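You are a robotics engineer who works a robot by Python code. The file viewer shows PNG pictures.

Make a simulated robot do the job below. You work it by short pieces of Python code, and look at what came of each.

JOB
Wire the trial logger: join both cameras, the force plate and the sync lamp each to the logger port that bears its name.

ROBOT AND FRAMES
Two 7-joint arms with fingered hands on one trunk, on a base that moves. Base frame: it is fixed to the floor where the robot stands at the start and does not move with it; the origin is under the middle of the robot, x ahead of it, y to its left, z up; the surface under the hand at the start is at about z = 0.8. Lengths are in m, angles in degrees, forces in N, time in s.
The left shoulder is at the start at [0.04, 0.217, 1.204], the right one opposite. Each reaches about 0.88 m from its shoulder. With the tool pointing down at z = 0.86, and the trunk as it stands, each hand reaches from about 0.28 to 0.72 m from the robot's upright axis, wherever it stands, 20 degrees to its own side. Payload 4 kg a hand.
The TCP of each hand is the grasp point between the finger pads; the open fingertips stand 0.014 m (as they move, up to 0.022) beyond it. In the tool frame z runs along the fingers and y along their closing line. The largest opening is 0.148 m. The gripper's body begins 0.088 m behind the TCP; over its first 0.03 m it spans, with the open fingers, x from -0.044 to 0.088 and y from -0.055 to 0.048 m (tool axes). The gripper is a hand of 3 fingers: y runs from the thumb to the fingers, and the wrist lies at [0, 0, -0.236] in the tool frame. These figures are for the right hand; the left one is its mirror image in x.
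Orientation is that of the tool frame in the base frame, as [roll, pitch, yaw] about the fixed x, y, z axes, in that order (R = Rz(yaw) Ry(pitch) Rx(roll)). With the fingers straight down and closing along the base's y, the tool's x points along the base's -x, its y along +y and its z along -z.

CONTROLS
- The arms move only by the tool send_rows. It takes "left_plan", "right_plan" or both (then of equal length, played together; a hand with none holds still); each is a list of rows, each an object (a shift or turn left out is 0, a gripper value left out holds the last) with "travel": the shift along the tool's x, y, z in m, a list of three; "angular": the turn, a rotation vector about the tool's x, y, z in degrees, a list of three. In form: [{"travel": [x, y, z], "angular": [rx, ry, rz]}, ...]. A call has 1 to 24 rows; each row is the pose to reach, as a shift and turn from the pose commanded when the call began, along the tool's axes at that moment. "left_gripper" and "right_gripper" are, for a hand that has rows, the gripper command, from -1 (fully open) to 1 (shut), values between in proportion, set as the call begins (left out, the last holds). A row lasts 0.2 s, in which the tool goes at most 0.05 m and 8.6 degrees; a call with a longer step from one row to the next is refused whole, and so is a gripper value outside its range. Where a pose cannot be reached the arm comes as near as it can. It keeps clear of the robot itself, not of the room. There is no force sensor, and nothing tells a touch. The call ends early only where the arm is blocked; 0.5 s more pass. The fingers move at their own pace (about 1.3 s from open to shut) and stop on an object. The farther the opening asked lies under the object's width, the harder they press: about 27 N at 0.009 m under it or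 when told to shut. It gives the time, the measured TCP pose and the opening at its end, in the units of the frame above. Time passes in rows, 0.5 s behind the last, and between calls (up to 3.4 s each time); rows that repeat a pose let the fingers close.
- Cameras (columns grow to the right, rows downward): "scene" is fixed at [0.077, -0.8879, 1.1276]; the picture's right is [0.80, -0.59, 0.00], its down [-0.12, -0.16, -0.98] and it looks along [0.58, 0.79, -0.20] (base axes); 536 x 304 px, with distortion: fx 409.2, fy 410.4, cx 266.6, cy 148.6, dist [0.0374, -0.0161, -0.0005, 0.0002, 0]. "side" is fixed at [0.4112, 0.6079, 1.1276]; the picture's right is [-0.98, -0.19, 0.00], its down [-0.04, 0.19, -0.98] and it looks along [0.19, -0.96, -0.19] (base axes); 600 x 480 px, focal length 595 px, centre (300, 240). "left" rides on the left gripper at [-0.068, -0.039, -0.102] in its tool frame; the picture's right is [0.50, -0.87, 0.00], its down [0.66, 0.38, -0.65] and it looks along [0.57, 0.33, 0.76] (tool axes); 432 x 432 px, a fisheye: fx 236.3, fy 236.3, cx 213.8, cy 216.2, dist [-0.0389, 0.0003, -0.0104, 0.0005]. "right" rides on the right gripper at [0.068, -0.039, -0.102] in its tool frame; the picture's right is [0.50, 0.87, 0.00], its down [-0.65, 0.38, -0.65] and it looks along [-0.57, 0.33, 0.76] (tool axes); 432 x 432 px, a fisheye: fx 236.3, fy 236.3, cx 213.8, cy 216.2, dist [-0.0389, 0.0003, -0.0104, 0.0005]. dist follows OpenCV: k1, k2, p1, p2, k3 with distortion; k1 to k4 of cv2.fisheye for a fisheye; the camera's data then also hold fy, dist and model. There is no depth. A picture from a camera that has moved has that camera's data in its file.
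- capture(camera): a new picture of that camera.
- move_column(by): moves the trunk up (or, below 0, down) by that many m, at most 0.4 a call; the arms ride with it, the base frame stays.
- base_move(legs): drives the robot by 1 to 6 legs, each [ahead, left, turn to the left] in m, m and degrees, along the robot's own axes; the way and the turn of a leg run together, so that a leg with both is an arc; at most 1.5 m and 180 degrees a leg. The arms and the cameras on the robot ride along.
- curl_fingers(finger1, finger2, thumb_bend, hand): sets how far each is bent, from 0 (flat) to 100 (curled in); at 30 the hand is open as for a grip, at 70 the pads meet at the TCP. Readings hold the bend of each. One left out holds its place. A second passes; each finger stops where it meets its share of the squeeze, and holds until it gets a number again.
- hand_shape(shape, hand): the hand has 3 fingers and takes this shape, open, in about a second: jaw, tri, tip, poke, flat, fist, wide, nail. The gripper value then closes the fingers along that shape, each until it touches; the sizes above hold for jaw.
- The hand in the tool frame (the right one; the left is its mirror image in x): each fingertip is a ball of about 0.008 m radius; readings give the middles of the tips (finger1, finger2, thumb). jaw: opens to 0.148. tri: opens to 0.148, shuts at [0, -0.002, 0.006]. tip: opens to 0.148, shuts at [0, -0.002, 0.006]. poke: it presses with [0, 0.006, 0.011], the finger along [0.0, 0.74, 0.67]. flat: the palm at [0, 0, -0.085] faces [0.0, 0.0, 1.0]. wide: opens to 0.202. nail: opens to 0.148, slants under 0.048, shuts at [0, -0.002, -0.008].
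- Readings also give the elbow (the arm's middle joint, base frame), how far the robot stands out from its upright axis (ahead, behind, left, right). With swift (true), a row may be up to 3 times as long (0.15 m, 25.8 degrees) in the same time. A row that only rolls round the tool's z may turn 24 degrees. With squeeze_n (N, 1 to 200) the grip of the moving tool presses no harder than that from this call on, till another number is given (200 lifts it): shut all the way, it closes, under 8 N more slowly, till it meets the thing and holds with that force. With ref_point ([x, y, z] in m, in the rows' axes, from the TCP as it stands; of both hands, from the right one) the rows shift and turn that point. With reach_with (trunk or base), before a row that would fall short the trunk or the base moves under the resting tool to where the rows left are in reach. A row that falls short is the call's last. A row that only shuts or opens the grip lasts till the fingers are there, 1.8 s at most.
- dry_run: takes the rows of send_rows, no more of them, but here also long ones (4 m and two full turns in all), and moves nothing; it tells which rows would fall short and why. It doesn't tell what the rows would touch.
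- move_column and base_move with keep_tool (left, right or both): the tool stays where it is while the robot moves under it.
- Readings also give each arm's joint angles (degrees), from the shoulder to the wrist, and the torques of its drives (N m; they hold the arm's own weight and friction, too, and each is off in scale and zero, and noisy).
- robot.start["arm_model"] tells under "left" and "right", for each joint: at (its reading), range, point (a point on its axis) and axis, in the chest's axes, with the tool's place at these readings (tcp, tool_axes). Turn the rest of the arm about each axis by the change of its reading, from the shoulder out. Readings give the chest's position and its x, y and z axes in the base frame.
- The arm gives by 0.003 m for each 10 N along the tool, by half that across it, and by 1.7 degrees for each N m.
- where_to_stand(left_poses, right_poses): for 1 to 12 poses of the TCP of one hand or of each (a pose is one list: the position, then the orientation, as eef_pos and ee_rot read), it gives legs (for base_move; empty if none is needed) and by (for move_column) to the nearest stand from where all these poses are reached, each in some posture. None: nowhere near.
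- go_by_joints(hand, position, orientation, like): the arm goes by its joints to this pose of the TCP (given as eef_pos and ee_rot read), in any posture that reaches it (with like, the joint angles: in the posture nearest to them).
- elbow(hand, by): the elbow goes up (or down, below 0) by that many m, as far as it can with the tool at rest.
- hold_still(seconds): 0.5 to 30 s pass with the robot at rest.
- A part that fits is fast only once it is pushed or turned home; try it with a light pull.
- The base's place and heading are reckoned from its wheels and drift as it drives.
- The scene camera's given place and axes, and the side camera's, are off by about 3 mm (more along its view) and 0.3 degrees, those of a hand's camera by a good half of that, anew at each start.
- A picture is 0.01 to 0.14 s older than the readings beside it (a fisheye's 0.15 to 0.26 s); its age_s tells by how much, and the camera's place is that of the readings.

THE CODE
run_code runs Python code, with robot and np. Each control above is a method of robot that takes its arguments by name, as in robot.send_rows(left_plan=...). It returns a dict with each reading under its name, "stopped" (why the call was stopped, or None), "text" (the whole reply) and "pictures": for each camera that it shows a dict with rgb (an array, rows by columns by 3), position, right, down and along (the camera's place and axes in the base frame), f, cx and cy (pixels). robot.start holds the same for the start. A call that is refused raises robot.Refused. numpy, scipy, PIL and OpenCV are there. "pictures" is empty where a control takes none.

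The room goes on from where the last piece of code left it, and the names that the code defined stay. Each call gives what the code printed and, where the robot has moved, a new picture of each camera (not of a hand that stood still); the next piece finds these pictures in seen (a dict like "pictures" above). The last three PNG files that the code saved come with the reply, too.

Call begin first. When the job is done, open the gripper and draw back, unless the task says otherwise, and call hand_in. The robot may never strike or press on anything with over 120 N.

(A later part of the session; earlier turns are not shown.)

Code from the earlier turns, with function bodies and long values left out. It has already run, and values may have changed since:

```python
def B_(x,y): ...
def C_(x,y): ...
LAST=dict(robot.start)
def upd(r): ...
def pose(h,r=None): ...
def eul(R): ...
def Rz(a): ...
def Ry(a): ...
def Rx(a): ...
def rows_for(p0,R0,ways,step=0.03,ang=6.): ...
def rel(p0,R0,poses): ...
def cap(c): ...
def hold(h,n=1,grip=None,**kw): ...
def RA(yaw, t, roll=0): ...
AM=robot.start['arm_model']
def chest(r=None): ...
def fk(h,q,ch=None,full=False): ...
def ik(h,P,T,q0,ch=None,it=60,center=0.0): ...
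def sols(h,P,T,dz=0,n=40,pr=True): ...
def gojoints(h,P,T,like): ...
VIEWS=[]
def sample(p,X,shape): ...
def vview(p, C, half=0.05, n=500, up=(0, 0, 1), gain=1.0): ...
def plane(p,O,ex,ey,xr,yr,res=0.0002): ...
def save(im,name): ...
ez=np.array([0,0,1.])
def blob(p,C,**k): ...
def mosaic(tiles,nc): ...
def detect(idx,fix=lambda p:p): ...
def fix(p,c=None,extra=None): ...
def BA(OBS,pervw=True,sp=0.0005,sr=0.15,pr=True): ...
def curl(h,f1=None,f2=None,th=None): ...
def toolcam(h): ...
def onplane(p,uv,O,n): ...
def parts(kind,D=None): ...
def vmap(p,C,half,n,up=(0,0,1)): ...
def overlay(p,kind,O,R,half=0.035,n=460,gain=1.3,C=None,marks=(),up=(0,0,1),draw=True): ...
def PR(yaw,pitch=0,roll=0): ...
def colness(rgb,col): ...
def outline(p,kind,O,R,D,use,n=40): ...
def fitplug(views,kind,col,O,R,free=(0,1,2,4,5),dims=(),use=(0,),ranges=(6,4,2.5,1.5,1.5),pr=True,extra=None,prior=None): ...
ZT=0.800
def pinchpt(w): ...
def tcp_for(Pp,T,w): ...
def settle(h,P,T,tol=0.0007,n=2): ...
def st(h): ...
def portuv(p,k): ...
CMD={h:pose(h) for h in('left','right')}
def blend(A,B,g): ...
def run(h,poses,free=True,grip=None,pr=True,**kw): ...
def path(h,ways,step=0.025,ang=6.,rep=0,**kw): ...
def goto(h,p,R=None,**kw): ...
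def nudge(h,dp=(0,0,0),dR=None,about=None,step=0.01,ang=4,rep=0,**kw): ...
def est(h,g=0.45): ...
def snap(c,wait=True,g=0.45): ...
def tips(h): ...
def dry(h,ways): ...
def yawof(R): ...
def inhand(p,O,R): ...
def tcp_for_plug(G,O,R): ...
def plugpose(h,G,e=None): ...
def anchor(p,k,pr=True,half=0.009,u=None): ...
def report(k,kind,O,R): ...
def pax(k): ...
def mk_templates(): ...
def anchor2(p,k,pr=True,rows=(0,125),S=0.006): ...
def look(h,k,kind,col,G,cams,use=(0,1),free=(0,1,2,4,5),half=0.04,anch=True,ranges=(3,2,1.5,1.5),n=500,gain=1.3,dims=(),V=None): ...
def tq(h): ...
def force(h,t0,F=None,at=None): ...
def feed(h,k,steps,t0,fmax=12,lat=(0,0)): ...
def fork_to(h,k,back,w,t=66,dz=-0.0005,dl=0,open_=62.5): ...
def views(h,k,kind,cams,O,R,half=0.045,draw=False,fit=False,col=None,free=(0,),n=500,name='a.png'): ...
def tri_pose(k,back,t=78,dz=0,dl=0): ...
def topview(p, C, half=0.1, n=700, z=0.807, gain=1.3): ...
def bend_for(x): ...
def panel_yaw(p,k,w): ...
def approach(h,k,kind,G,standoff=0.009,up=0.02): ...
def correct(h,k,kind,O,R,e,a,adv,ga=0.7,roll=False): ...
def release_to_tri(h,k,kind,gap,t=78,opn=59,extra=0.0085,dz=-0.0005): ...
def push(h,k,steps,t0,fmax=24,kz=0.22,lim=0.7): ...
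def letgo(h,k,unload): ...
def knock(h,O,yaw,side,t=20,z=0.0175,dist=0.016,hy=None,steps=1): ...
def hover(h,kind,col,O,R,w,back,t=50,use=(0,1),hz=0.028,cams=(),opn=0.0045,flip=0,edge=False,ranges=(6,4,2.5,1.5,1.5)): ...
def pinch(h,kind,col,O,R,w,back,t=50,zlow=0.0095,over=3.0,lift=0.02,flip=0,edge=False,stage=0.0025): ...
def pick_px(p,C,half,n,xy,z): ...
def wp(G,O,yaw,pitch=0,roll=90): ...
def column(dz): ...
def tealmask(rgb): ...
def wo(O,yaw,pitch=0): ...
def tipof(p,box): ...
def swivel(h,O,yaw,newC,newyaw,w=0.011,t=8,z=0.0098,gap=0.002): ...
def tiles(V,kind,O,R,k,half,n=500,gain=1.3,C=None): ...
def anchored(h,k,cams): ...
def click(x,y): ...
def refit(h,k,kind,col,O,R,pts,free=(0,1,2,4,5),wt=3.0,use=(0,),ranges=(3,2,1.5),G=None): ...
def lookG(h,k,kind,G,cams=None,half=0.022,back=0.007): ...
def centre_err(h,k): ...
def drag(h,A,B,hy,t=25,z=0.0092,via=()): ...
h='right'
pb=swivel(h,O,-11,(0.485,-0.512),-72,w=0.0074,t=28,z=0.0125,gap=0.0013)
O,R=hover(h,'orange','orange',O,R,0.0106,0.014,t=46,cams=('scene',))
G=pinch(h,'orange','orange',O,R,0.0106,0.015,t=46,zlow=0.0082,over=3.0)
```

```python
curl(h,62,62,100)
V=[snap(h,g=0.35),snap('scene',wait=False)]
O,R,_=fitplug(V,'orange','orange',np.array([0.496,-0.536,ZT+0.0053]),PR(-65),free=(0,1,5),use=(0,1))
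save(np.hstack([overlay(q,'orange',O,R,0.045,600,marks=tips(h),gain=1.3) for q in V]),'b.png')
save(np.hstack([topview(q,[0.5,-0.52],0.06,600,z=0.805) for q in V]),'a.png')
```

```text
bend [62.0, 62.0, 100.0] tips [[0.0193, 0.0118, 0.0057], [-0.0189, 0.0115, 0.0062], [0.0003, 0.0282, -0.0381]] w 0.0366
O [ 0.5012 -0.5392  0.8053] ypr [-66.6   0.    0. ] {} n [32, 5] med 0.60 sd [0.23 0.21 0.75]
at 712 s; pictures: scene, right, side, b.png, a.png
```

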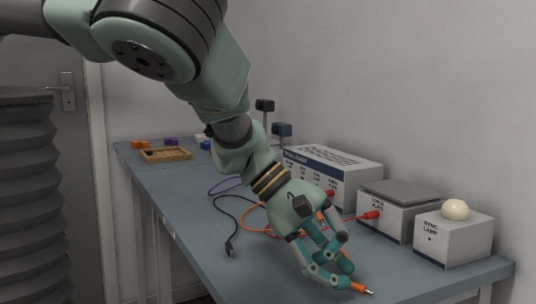

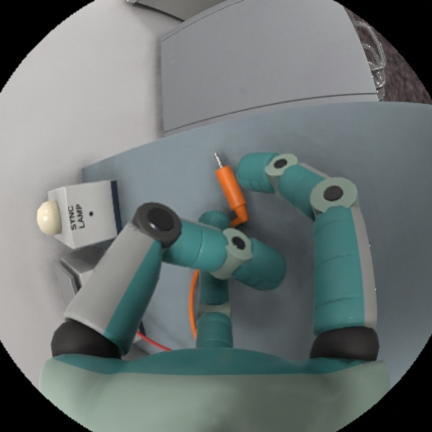

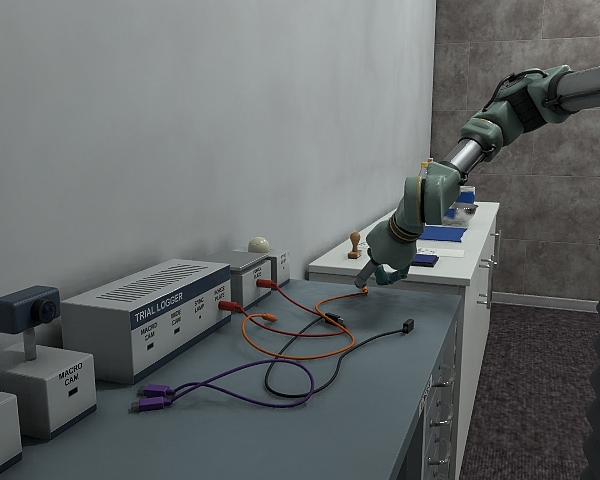

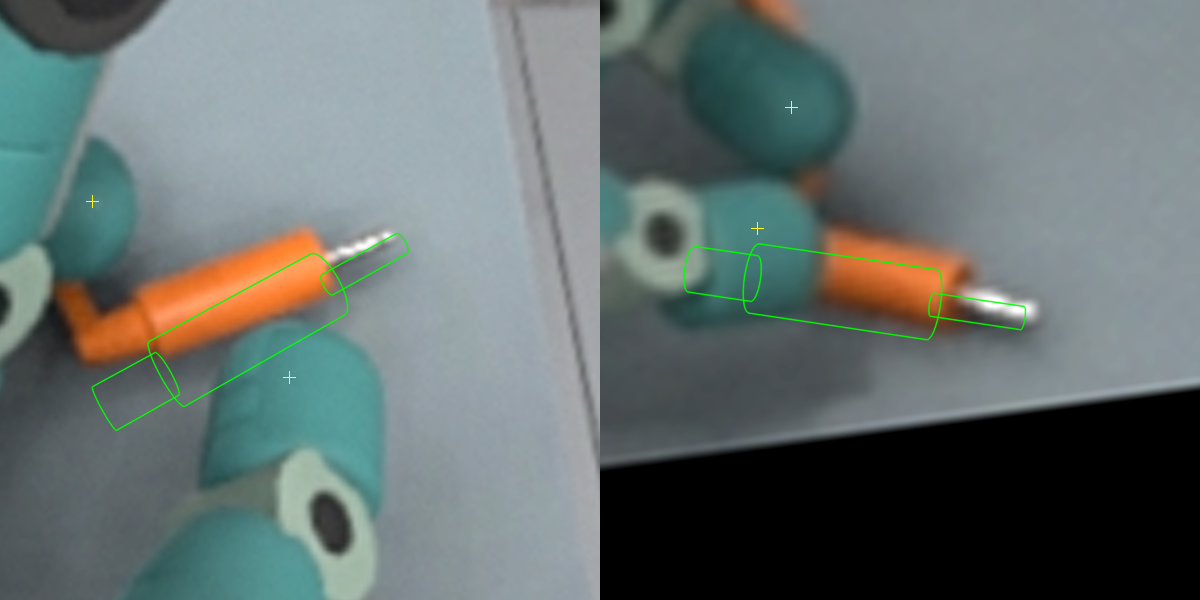

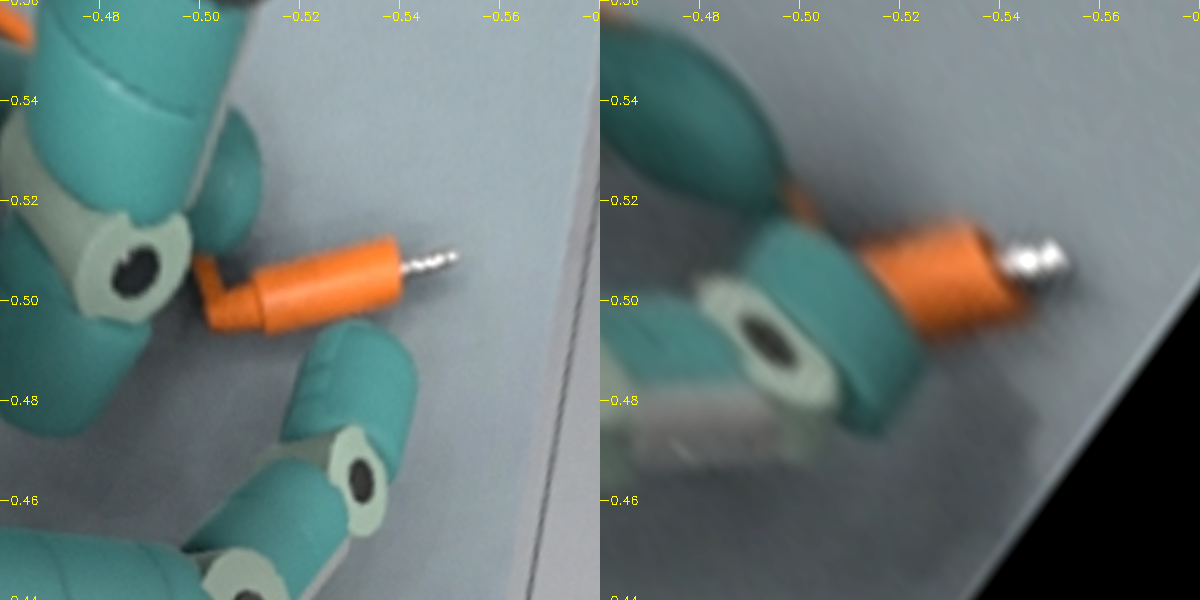

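```python
O,R,_=fitplug(V,'orange','orange',np.array([0.506,-0.540,ZT+0.0053]),PR(-78),free=(0,1,5),use=(0,1))
O,R=hover(h,'orange','orange',O,R,0.0106,0.014,t=40,cams=('scene',),hz=0.024)
w=0.0106; T=RA(yawof(R),40); Pp=O-0.015*R[:,0]; Pp[2]=ZT+0.0145
goto(h,tcp_for(Pp,T,w),T,step=0.005); t0=tq(h)
curl(h,64,64)
V=[snap(h,g=0.4),snap('scene',wait=False)]
O,R,_=fitplug(V[:1],'orange','orange',O,R,free=(0,1,5),use=(0,1),ranges=(4,2.5,1.5,1.5))
print('tips in plug frame',np.round((tips(h)[:2]-O)@R*1000,1))
save(np.hstack([overlay(q,'orange',O,R,0.04,600,marks=tips(h),gain=1.3) for q in V]),'a.png')
```

```text
O [ 0.5057 -0.5386  0.8053] ypr [-75.7   0.    0. ] {} n [80, 38] med 0.22 sd [0.15 0.13 0.5 ]
right cmd [ 0.503  -0.5274  0.8489] read-cmd [0.9 0.4 0.3] [-0.1  0.1 -0.2]
bend [62.0, 62.0, 100.0] tips [[0.0193, 0.0118, 0.0057], [-0.0193, 0.0107, 0.0055], [0.0003, 0.0282, -0.0381]] w 0.0364
right cmd [ 0.5029 -0.5273  0.8341] read-cmd [0.3 1.  1.3] [-0.1  0.1 -0.1]
[85.6, 56.1, -118.9, 93.5, 77.6, -95.7, -21.9]
O [ 0.506  -0.5394  0.8053] ypr [-75.3   0.    0. ] {} n [75, 39] med 0.28 sd [0.14 0.12 0.54]
right cmd [ 0.5028 -0.5271  0.8245] read-cmd [-0.4  0.6  1. ] [-0.1  0.3  0. ]
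bend [64.0, 64.0, 100.0] tips [[0.0168, 0.0097, 0.0058], [-0.0161, 0.0088, 0.0066], [0.0003, 0.0282, -0.0381]] w 0.0358
O [ 0.5068 -0.5403  0.8053] ypr [-78.1   0.    0. ] {} n [78] med 0.17 sd [0.13 0.13 0.47]
tips in plug frame [[-16.9 -18.5   8.9]
 [-17.3  14.4   8.7]]
at 718 s; pictures: scene, right, side, b.png, a.png
```

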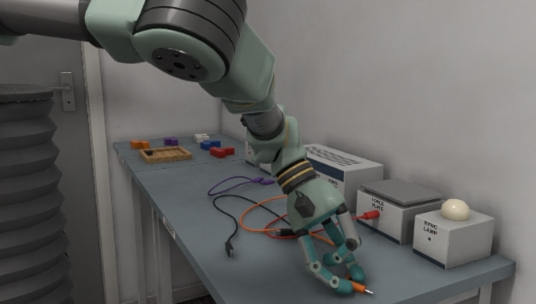

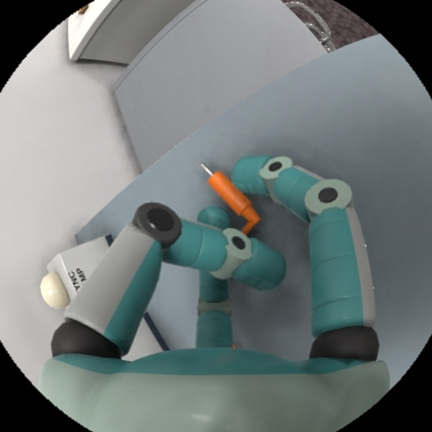

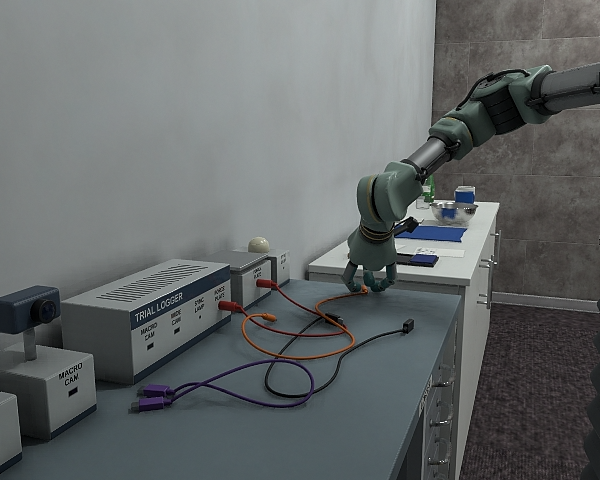

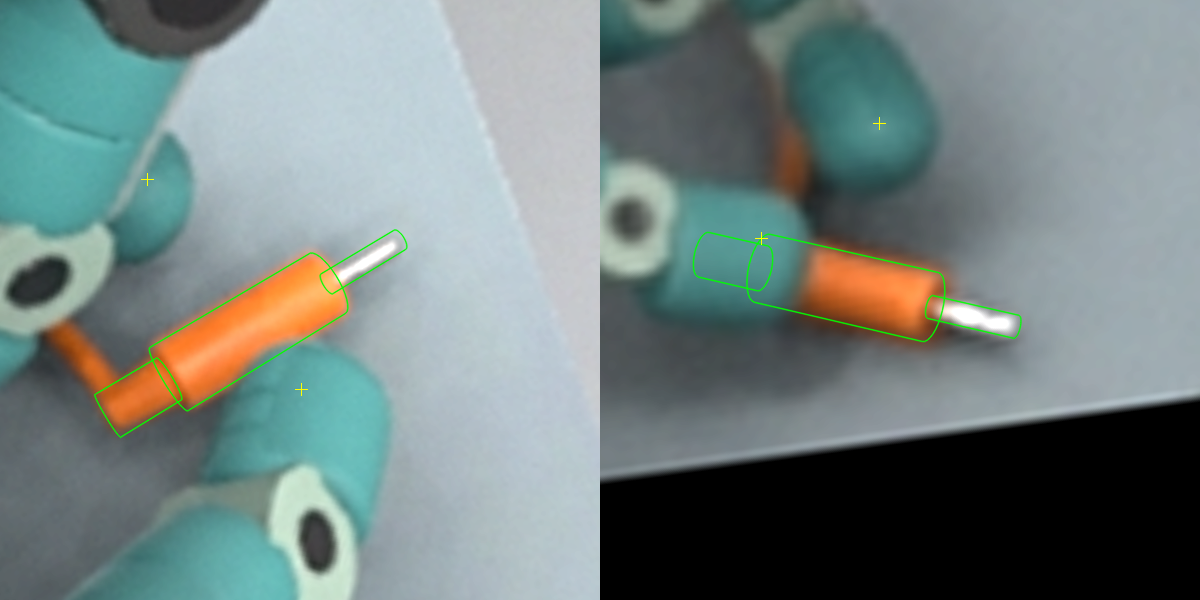

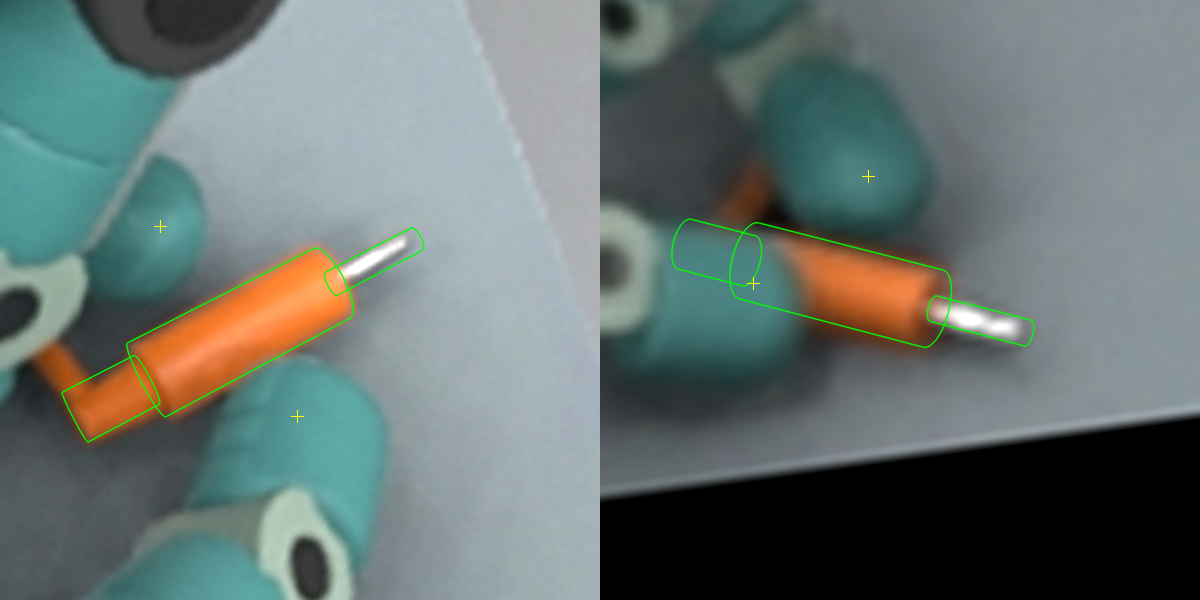

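```python
nudge(h,R@np.array([0.001,0.0018,0]),free=False); curl(h,64.7,64.7); t0=tq(h)
for i in range(7):
    nudge(h,-ez*(0.002 if i<2 else 0.0008),free=False,pr=False); f=force(h,t0)
    print(np.round(f,1),'tips',np.round((tips(h)[:2]-O)@R*1000,1).tolist(),LAST[h+'_bend'],np.round((pose(h)[0]-CMD[h][0])*1000,1))
    if f[2]>2.8: break
pa=snap(h); O1,R1,_=fitplug([pa],'orange','orange',O,R,free=(0,1,5),use=(0,1),ranges=(4,2.5,1.5,1.5))
print('tips in plug frame',np.round((tips(h)[:2]-O1)@R1*1000,1))
save(np.hstack([overlay(q,'orange',O1,R1,0.04,600,marks=tips(h),gain=1.3) for q in (pa,snap('scene',wait=False))]),'a.png')
```

```text
right cmd [ 0.5047 -0.5278  0.8245] read-cmd [ 0.7 -0.2  0.4] [-0.1  0.2 -0.1]
bend [64.0, 64.0, 100.0] tips [[0.0168, 0.0097, 0.0058], [-0.0161, 0.0088, 0.0066], [0.0003, 0.0282, -0.0381]] w 0.0358
[-0.3 -0.2  0.1] tips [[-15.3, -15.9, 7.1], [-15.7, 17.1, 7.0]] [64.0, 64.0, 100.0] [ 1.3 -0.2  1.1]
[-0.5  0.5  1. ] tips [[-15.0, -15.8, 4.8], [-15.4, 17.1, 4.7]] [64.0, 64.0, 99.0] [ 1.6 -1.   0.5]
[0.1 0.3 0.2] tips [[-14.9, -15.9, 4.3], [-15.3, 17.0, 4.2]] [64.0, 64.0, 100.0] [ 1.3 -1.1  1.2]
[-0.9  0.2  1.7] tips [[-14.7, -16.2, 3.4], [-15.8, 16.8, 3.3]] [64.0, 64.0, 100.0] [ 0.6 -0.1  0.9]
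[-0.9  0.1  2.1] tips [[-14.6, -15.5, 3.1], [-15.8, 16.8, 2.8]] [64.0, 64.0, 100.0] [ 0.7 -0.2  1.6]
[-1.9  0.9  3.7] tips [[-14.0, -14.2, 3.0], [-17.5, 16.5, 2.5]] [65.0, 64.0, 99.0] [0.2 1.6 1.7]
O [ 0.5065 -0.5401  0.8053] ypr [-80.   0.   0.] {} n [83] med 0.21 sd [0.12 0.12 0.46]
tips in plug frame [[-18.4 -17.1   2.4]
 [-17.7  16.4   2.7]]
at 725 s; pictures: scene, right, side, a.png
```

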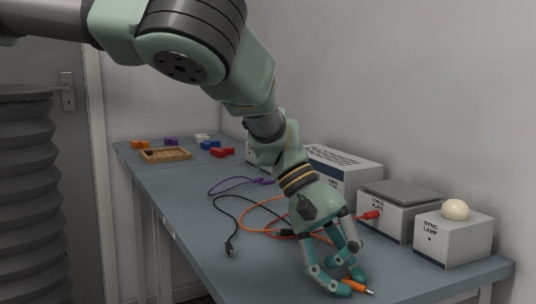

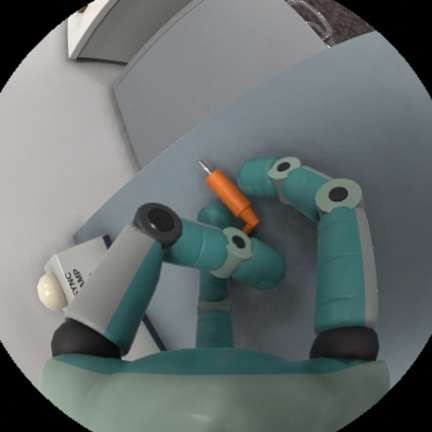

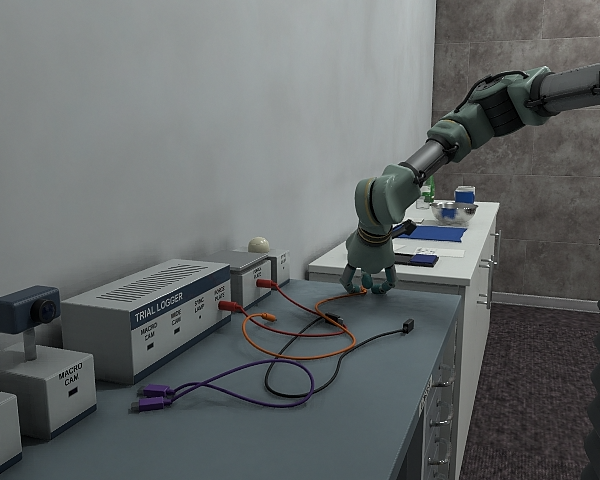

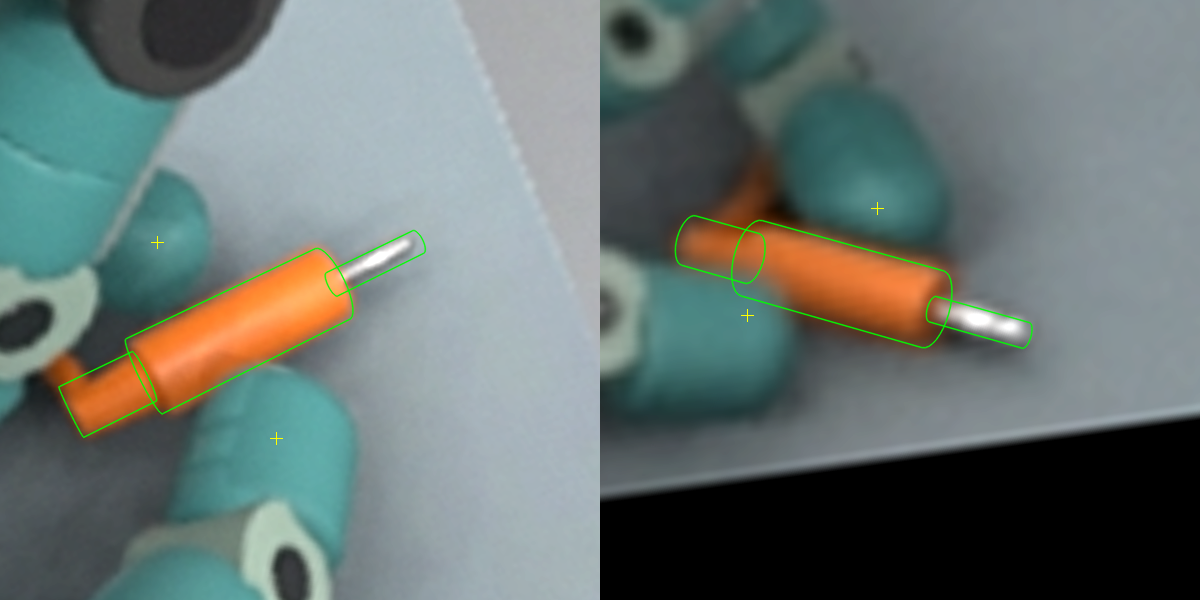

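```python
curl(h,66.3,66.3); print(np.round(force(h,t0),1),np.round((tips(h)[:2]-O1)@R1*1000,1).tolist()); pa=snap(h)
curl(h,69,69); print(np.round(force(h,t0),1),np.round((tips(h)[:2]-O1)@R1*1000,1).tolist()); pb=snap(h)
save(np.hstack([overlay(q,'orange',O1,R1,0.04,500,marks=tips(h),gain=1.3) for q in (pa,pb,snap('scene',wait=False))]),'a.png')
```

```text
bend [67.0, 66.0, 100.0] tips [[0.0102, 0.0069, 0.0065], [-0.0141, 0.0075, 0.0056], [0.0003, 0.0282, -0.0381]] w 0.0356
[-0.3  0.3  1.2] [[-13.1, -10.0, 3.4], [-16.1, 14.2, 3.6]]
bend [68.0, 70.0, 100.0] tips [[0.0111, 0.0037, 0.0065], [-0.0058, 0.0026, 0.006], [-0.0002, 0.0284, -0.0395]] w 0.0389
[ 0.6 -0.8  2.6] [[-10.1, -10.0, 5.7], [-11.0, 6.9, 6.8]]
at 729 s; pictures: scene, side, a.png
```

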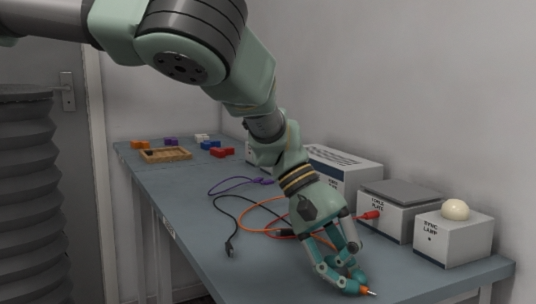

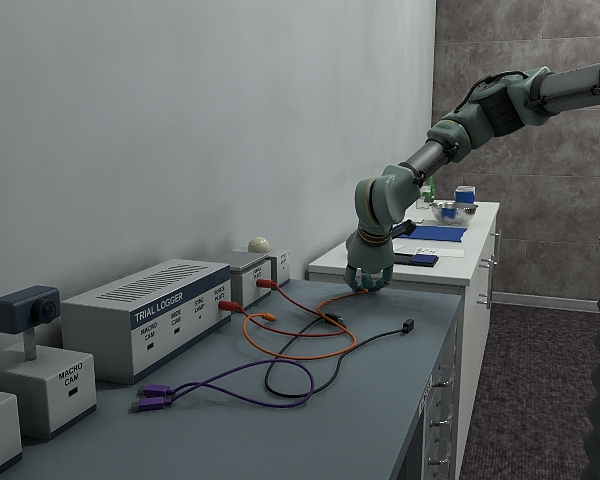

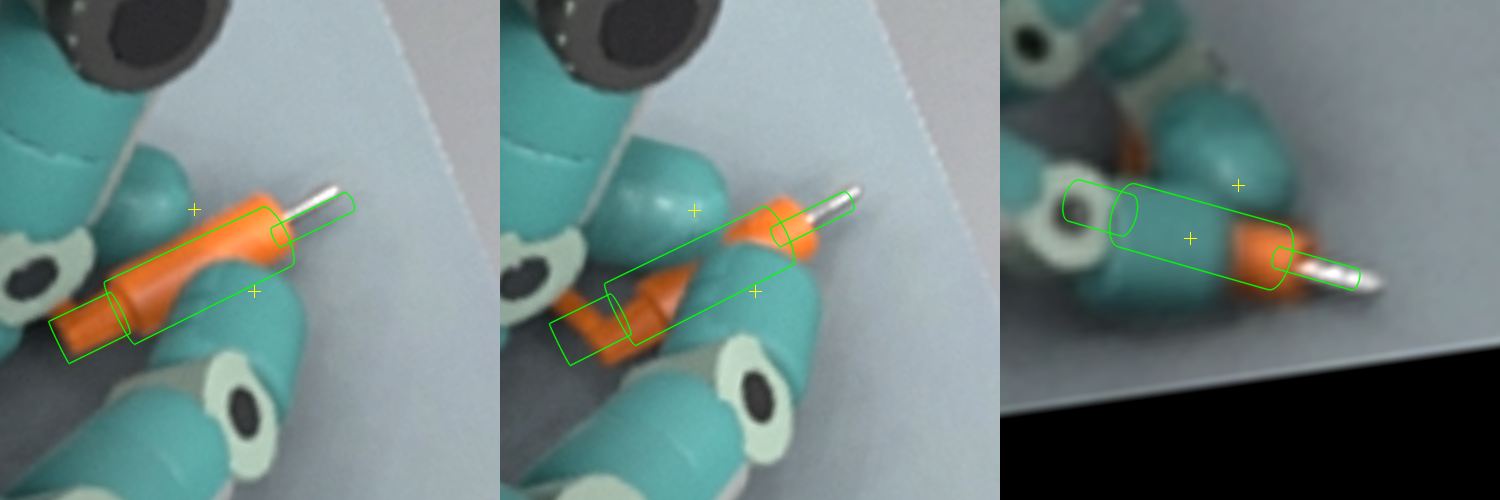

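```python
nudge(h,ez*0.003,free=False); curl(h,63.5,63.5); 
pa=snap(h); O,R,_=fitplug([pa,snap('scene',wait=False)],'orange','orange',O1+0.002*R1[:,0],R1@Rz(8),free=(0,1,5),use=(0,1))
print('tips in plug frame',np.round((tips(h)[:2]-O)@R*1000,1))
save(np.hstack([overlay(q,'orange',O,R,0.04,600,marks=tips(h),gain=1.3) for q in (pa,fix(VIEWS[-1]))]),'a.png')
```

```text
right cmd [ 0.5047 -0.5278  0.8203] read-cmd [0.2 0.5 0.7] [-0.   0.1  0. ]
bend [63.0, 63.0, 100.0] tips [[0.0187, 0.0108, 0.0063], [-0.0179, 0.0101, 0.0059], [-0.0002, 0.0278, -0.0382]] w 0.0357
O [ 0.5048 -0.5435  0.8053] ypr [-83.1   0.    0. ] {} n [95, 20] med 0.22 sd [0.12 0.1  0.41]
tips in plug frame [[-18.7 -16.3   3.9]
 [-22.2  19.2   4.2]]
at 731 s; pictures: scene, right, side, a.png
```

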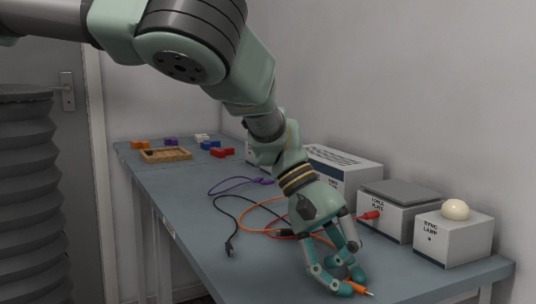

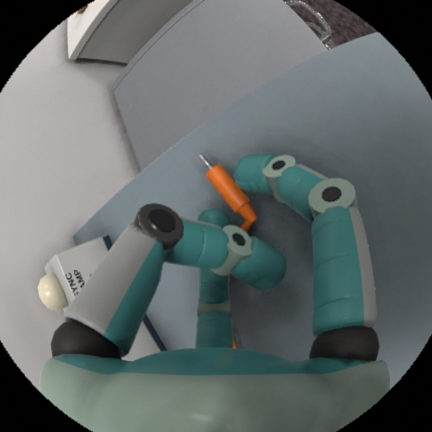

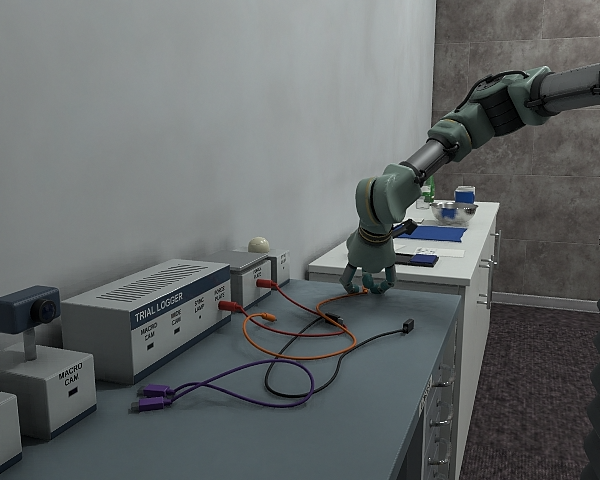

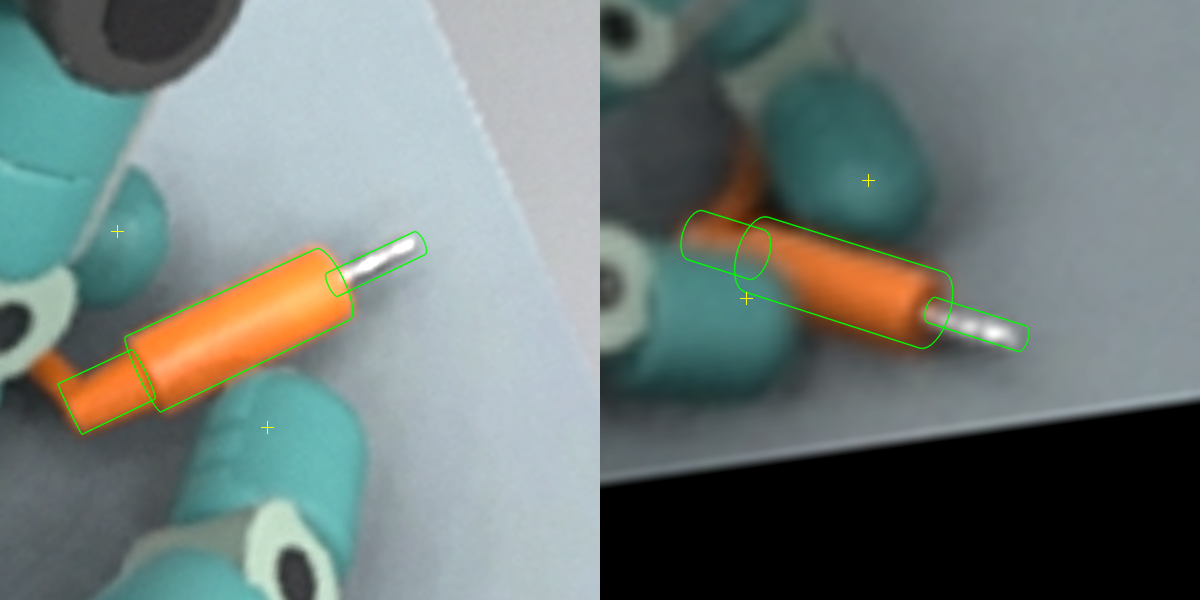

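```python
def tipsin(h,O,R): return np.round((tips(h)[:2]-O)@R*1000,1).tolist()
c=tips(h)[:2].mean(0)
nudge(h,R@np.array([0.0005,-0.0013,0]),Rz(-5),about=c,free=False); curl(h,65.2,65.2); t0=tq(h); print(tipsin(h,O,R))
for i in range(6):
    nudge(h,-ez*(0.002 if i<1 else 0.001),free=False,pr=False); f=force(h,t0)
    print(np.round(f,1),tipsin(h,O,R),LAST[h+'_bend'],np.round((pose(h)[0]-CMD[h][0])*1000,1))
    if f[2]>4: break
pa=snap(h)
curl(h,66.6,66.6); print(np.round(force(h,t0),1),tipsin(h,O,R))
nudge(h,-ez*0.0012,free=False,pr=False); print(np.round(force(h,t0),1),tipsin(h,O,R)); pb=snap(h)
save(np.hstack([overlay(q,'orange',O,R,0.04,500,marks=tips(h),gain=1.3) for q in (pa,pb,snap('scene',wait=False))]),'a.png')
```

```text
right cmd [ 0.5031 -0.5285  0.8203] read-cmd [0.2 1.3 1. ] [ 0.  -0.2  0.2]
bend [65.0, 65.0, 100.0] tips [[0.0146, 0.0081, 0.0063], [-0.014, 0.0085, 0.0063], [-0.0002, 0.0278, -0.0382]] w 0.0356
[[-17.2, -14.3, 5.3], [-18.9, 14.2, 5.1]]
[-0.5  0.   1.3] [[-16.4, -15.3, 4.3], [-17.9, 14.8, 4.0]] [65.0, 65.0, 100.0] [ 0.1 -0.3  1.1]
[-1.1  0.3  4.3] [[-16.8, -14.7, 3.4], [-19.0, 15.3, 2.0]] [65.0, 65.0, 100.0] [1.2 0.9 1.5]
bend [66.0, 65.0, 100.0] tips [[0.0141, 0.0107, 0.0042], [-0.0161, 0.0068, 0.0062], [-0.0003, 0.0287, -0.0399]] w 0.0342
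[-0.6 -0.1  3.3] [[-20.1, -13.9, 2.4], [-17.3, 16.5, 3.4]]
[-0.2 -0.5  3. ] [[-20.1, -13.8, 1.8], [-18.4, 17.4, 1.9]]
at 738 s; pictures: scene, right, side, a.png
```

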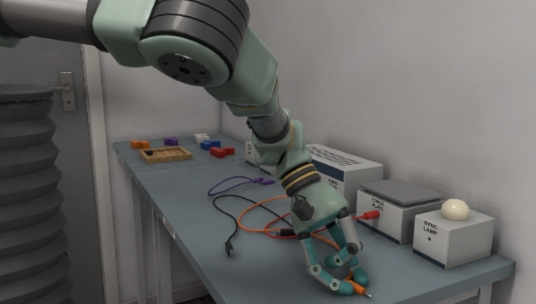

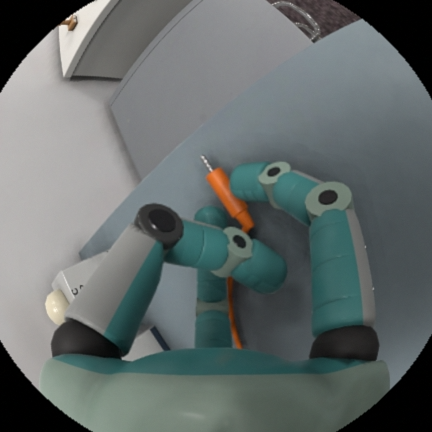

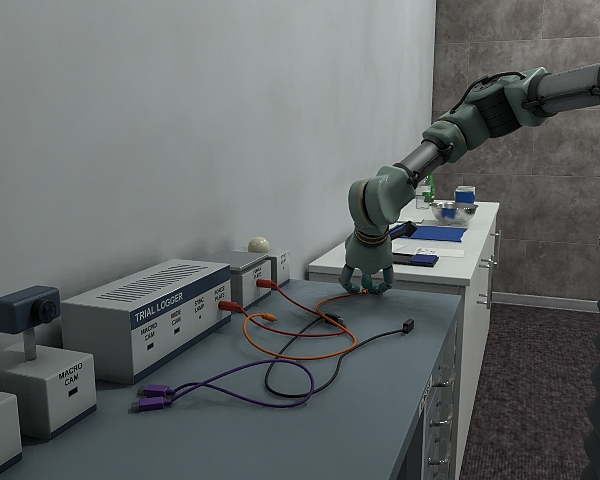

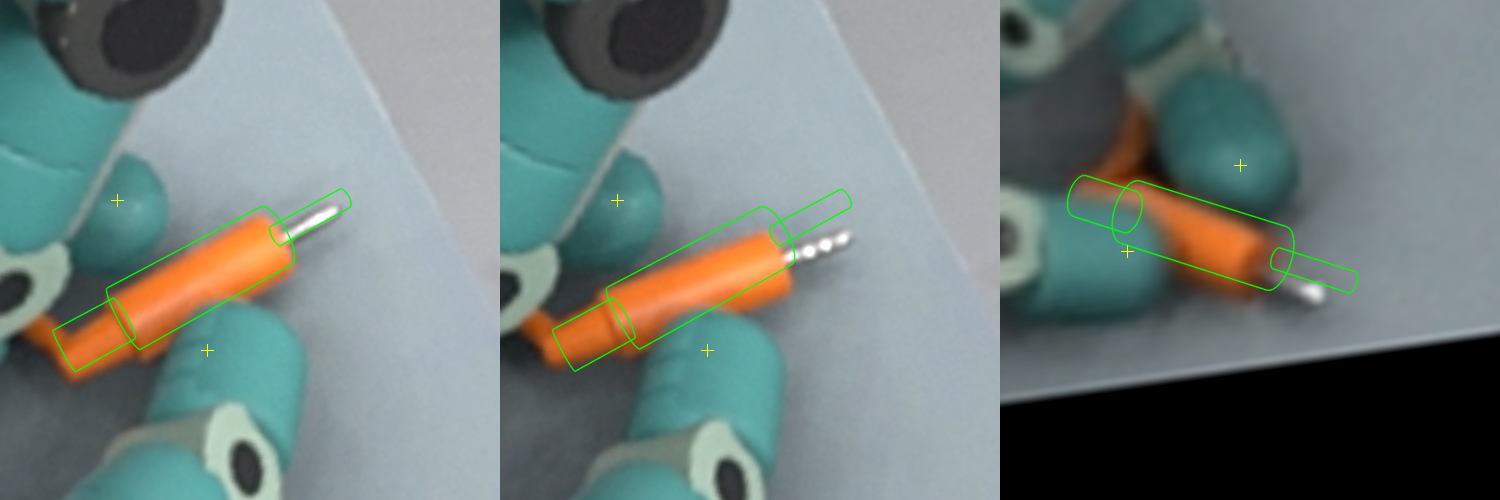

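```python
curl(h,None,67.0); print(np.round(force(h,t0),1),tipsin(h,O,R)); pa=snap(h)
curl(h,67.2,None); print(np.round(force(h,t0),1),tipsin(h,O,R)); pb=snap(h)
save(np.hstack([overlay(q,'orange',O,R,0.04,500,marks=tips(h),gain=1.3) for q in (pa,pb,snap('scene',wait=False))]),'a.png')
```

```text
bend [67.0, 64.0, 100.0] tips [[0.0104, 0.0132, 0.0026], [-0.0187, 0.0079, 0.005], [-0.0003, 0.0287, -0.0399]] w 0.0324
[-1.7 -0.9  5.2] [[-23.2, -10.7, 1.7], [-19.0, 18.6, 3.3]]
bend [64.0, 71.0, 100.0] tips [[0.0189, 0.0033, 0.0066], [-0.0019, 0.0091, 0.004], [0.0001, 0.0279, -0.0392]] w 0.0394
[ 0.  -0.7  2.8] [[-11.8, -18.6, 4.5], [-18.9, 1.9, 2.8]]
at 743 s; pictures: scene, right, side, a.png
```

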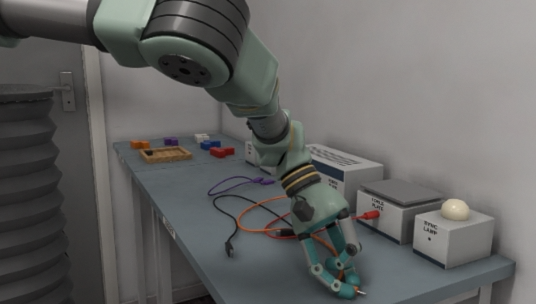

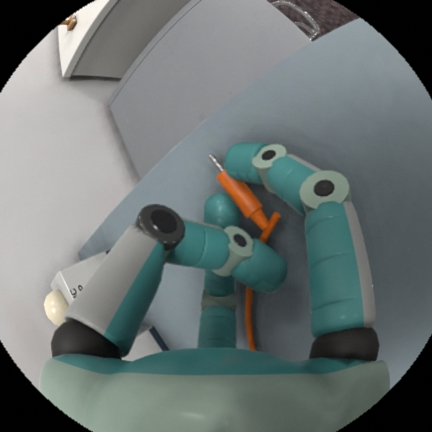

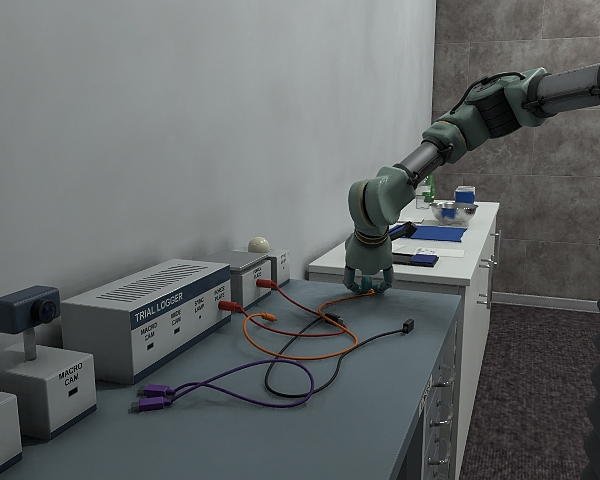

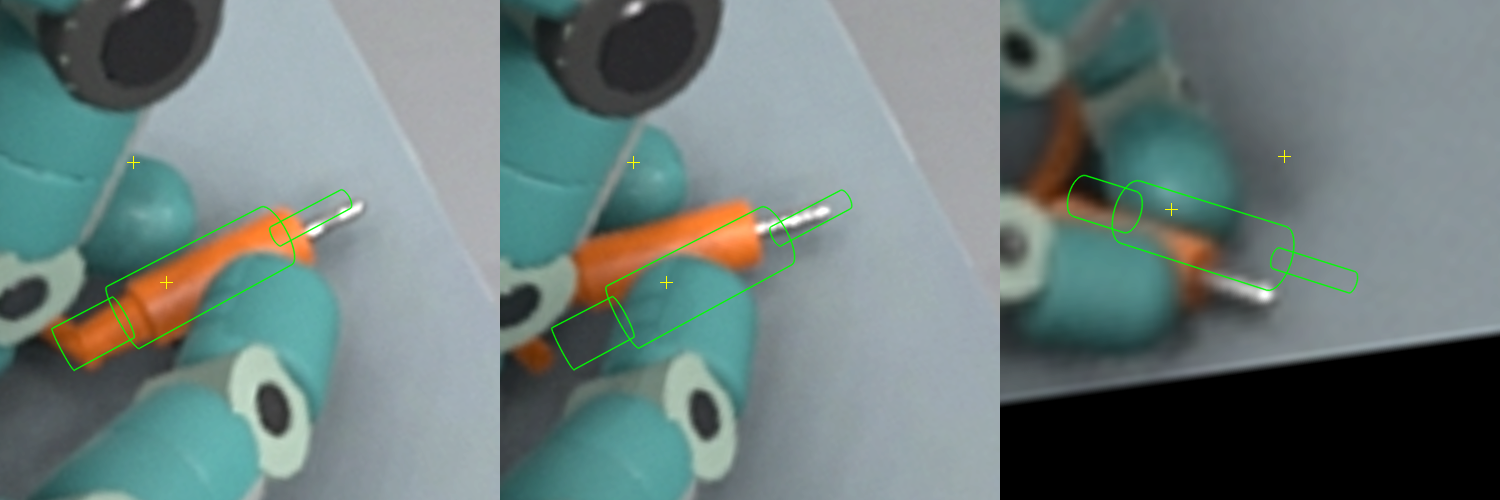

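```python
for i in range(3):
    upd(robot.hold_still(seconds=0.5)); print(LAST[h+'_bend'],tipsin(h,O,R),np.round(force(h,t0),1))
pb=snap(h)
save(np.hstack([overlay(q,'orange',O,R,0.04,500,marks=tips(h),gain=1.3) for q in (pb,snap('scene',wait=False))]),'a.png')
```

```text
[73.0, 60.0, 100.0] [[-22.2, 4.1, 2.9], [-12.4, 26.2, 3.4]] [-1.3  0.8  2.5]
[67.0, 63.0, 100.0] [[-17.1, -11.9, 4.2], [-12.0, 20.5, 3.9]] [0.1 1.1 2.2]
[68.0, 65.0, 100.0] [[-15.1, -10.3, 2.9], [-10.0, 17.7, 4.4]] [-0.3  0.4  1.6]
at 745 s; pictures: scene, right, side, a.png
```

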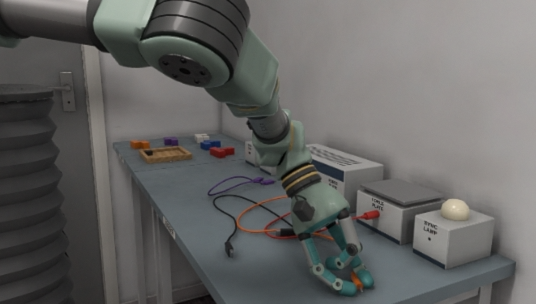

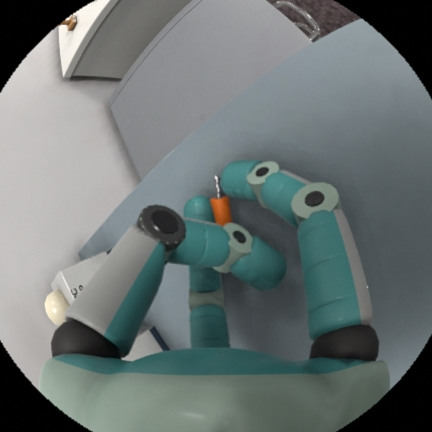

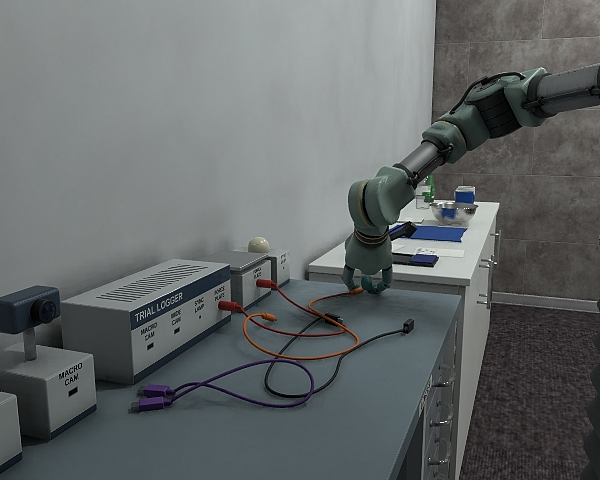

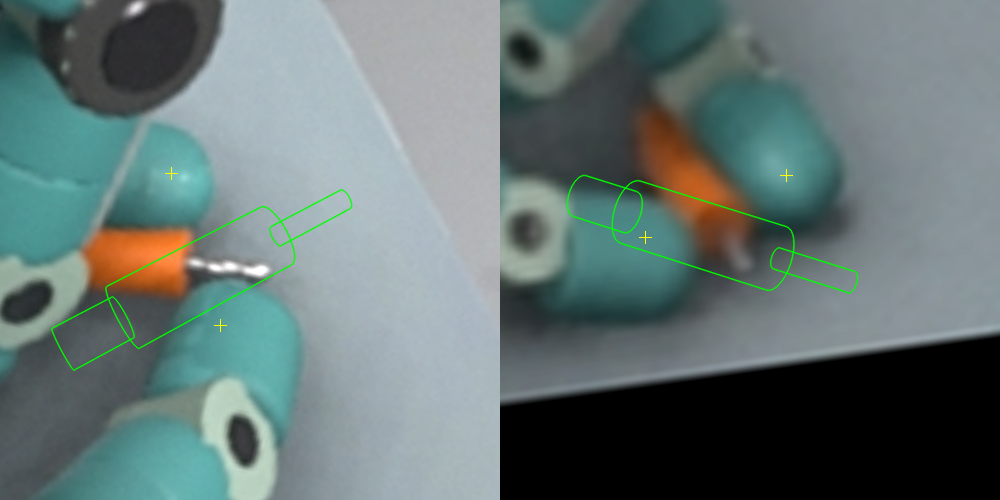

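```python
nudge(h,ez*0.004,free=False); curl(h,61,61,100); nudge(h,ez*0.03,step=0.008)
goto(h,CMD[h][0]+np.array([0,0.0,0.01]),RA(-95,30))
V=[snap(h,g=0.4),snap('scene',wait=False)]
save(np.hstack([topview(q,[0.52,-0.49],0.08,600,z=0.805) for q in V]),'a.png')
```

```text
right cmd [ 0.5031 -0.5285  0.8201] read-cmd [-0.1 -0.   0.8] [-0.  -0.4 -0.1]
bend [61.0, 62.0, 99.0] tips [[0.0205, 0.0113, 0.0064], [-0.0202, 0.0086, 0.0064], [0.0004, 0.0275, -0.0387]] w 0.0367
right cmd [ 0.503  -0.5284  0.8503] read-cmd [-0.9  0.2  1.1] [-0.1 -0.3  0. ]
right cmd [ 0.503  -0.5284  0.8603] read-cmd [ 0.   0.3 -0.3] [ 0.   0.  -0.2]
at 752 s; pictures: scene, right, side, a.png
```

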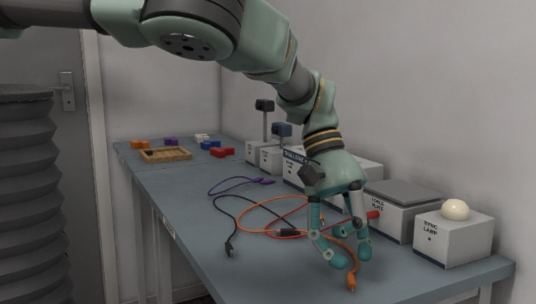

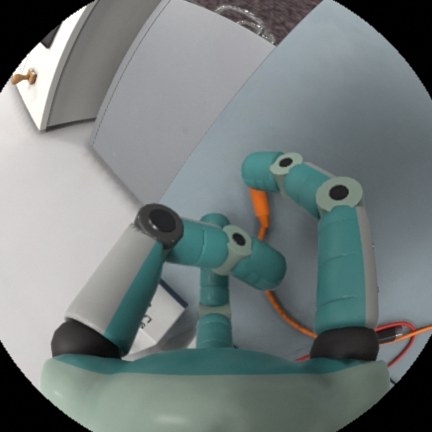

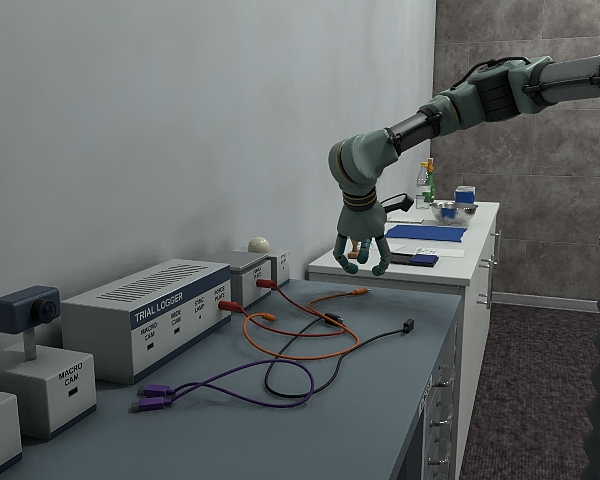

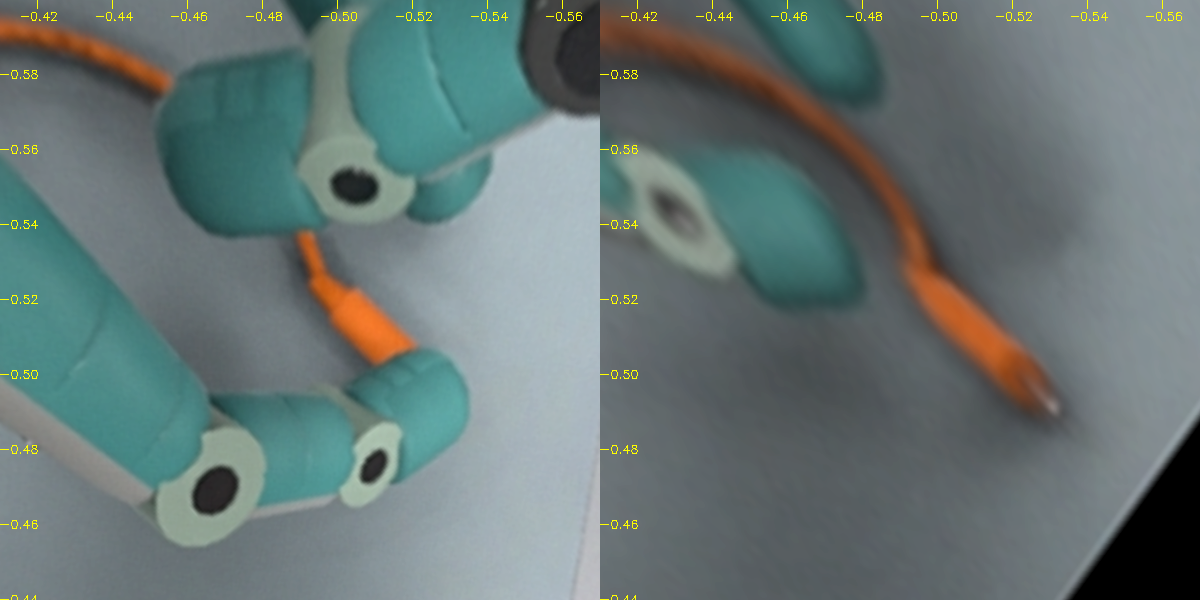

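```python
O,R,_=fitplug(V,'orange','orange',np.array([0.499,-0.521,ZT+0.0053]),PR(-137),free=(0,1,5),use=(0,))
print(np.array(AM['right']['range']))
for t in (25,35,45):
    T=RA(yawof(R),t); Pp=O-0.015*R[:,0]; Pp[2]=ZT+0.01
    print(t); dry(h,[(CMD[h][0],T),(tcp_for(Pp,T,w),T)]); print(ik(h,tcp_for(Pp,T,w),T,np.array(LAST[h+'_joint angles'])))
```

```text
O [ 0.4986 -0.5229  0.8053] ypr [-132.4    0.     0. ] {} n [42, 22] med 0.16 sd [0.52 0.24 0.68]
[[ -66.  170.]
 [ -23.  147.]
 [-147.  147.]
 [   2.  144.]
 [-164.  164.]
 [-164.  164.]
 [-172.  172.]]
25
every row is in reach
(array([  81.8532,   43.4295, -113.2531,   52.9358,  118.6237, -100.523 ,   -4.4166]), np.float64(5.087647534908486e-05))
35
every row is in reach
(array([  79.6898,   35.3074, -116.3482,   42.2447,  121.0407, -108.6241,   -2.736 ]), np.float64(1.8474734324042697e-05))
45
every row is in reach
(array([  74.1619,   23.8303, -118.5375,   21.0674,  122.4755, -115.7945,   -7.864 ]), np.float64(8.568735791433555e-05))
at 752 s; pictures: scene, side
```

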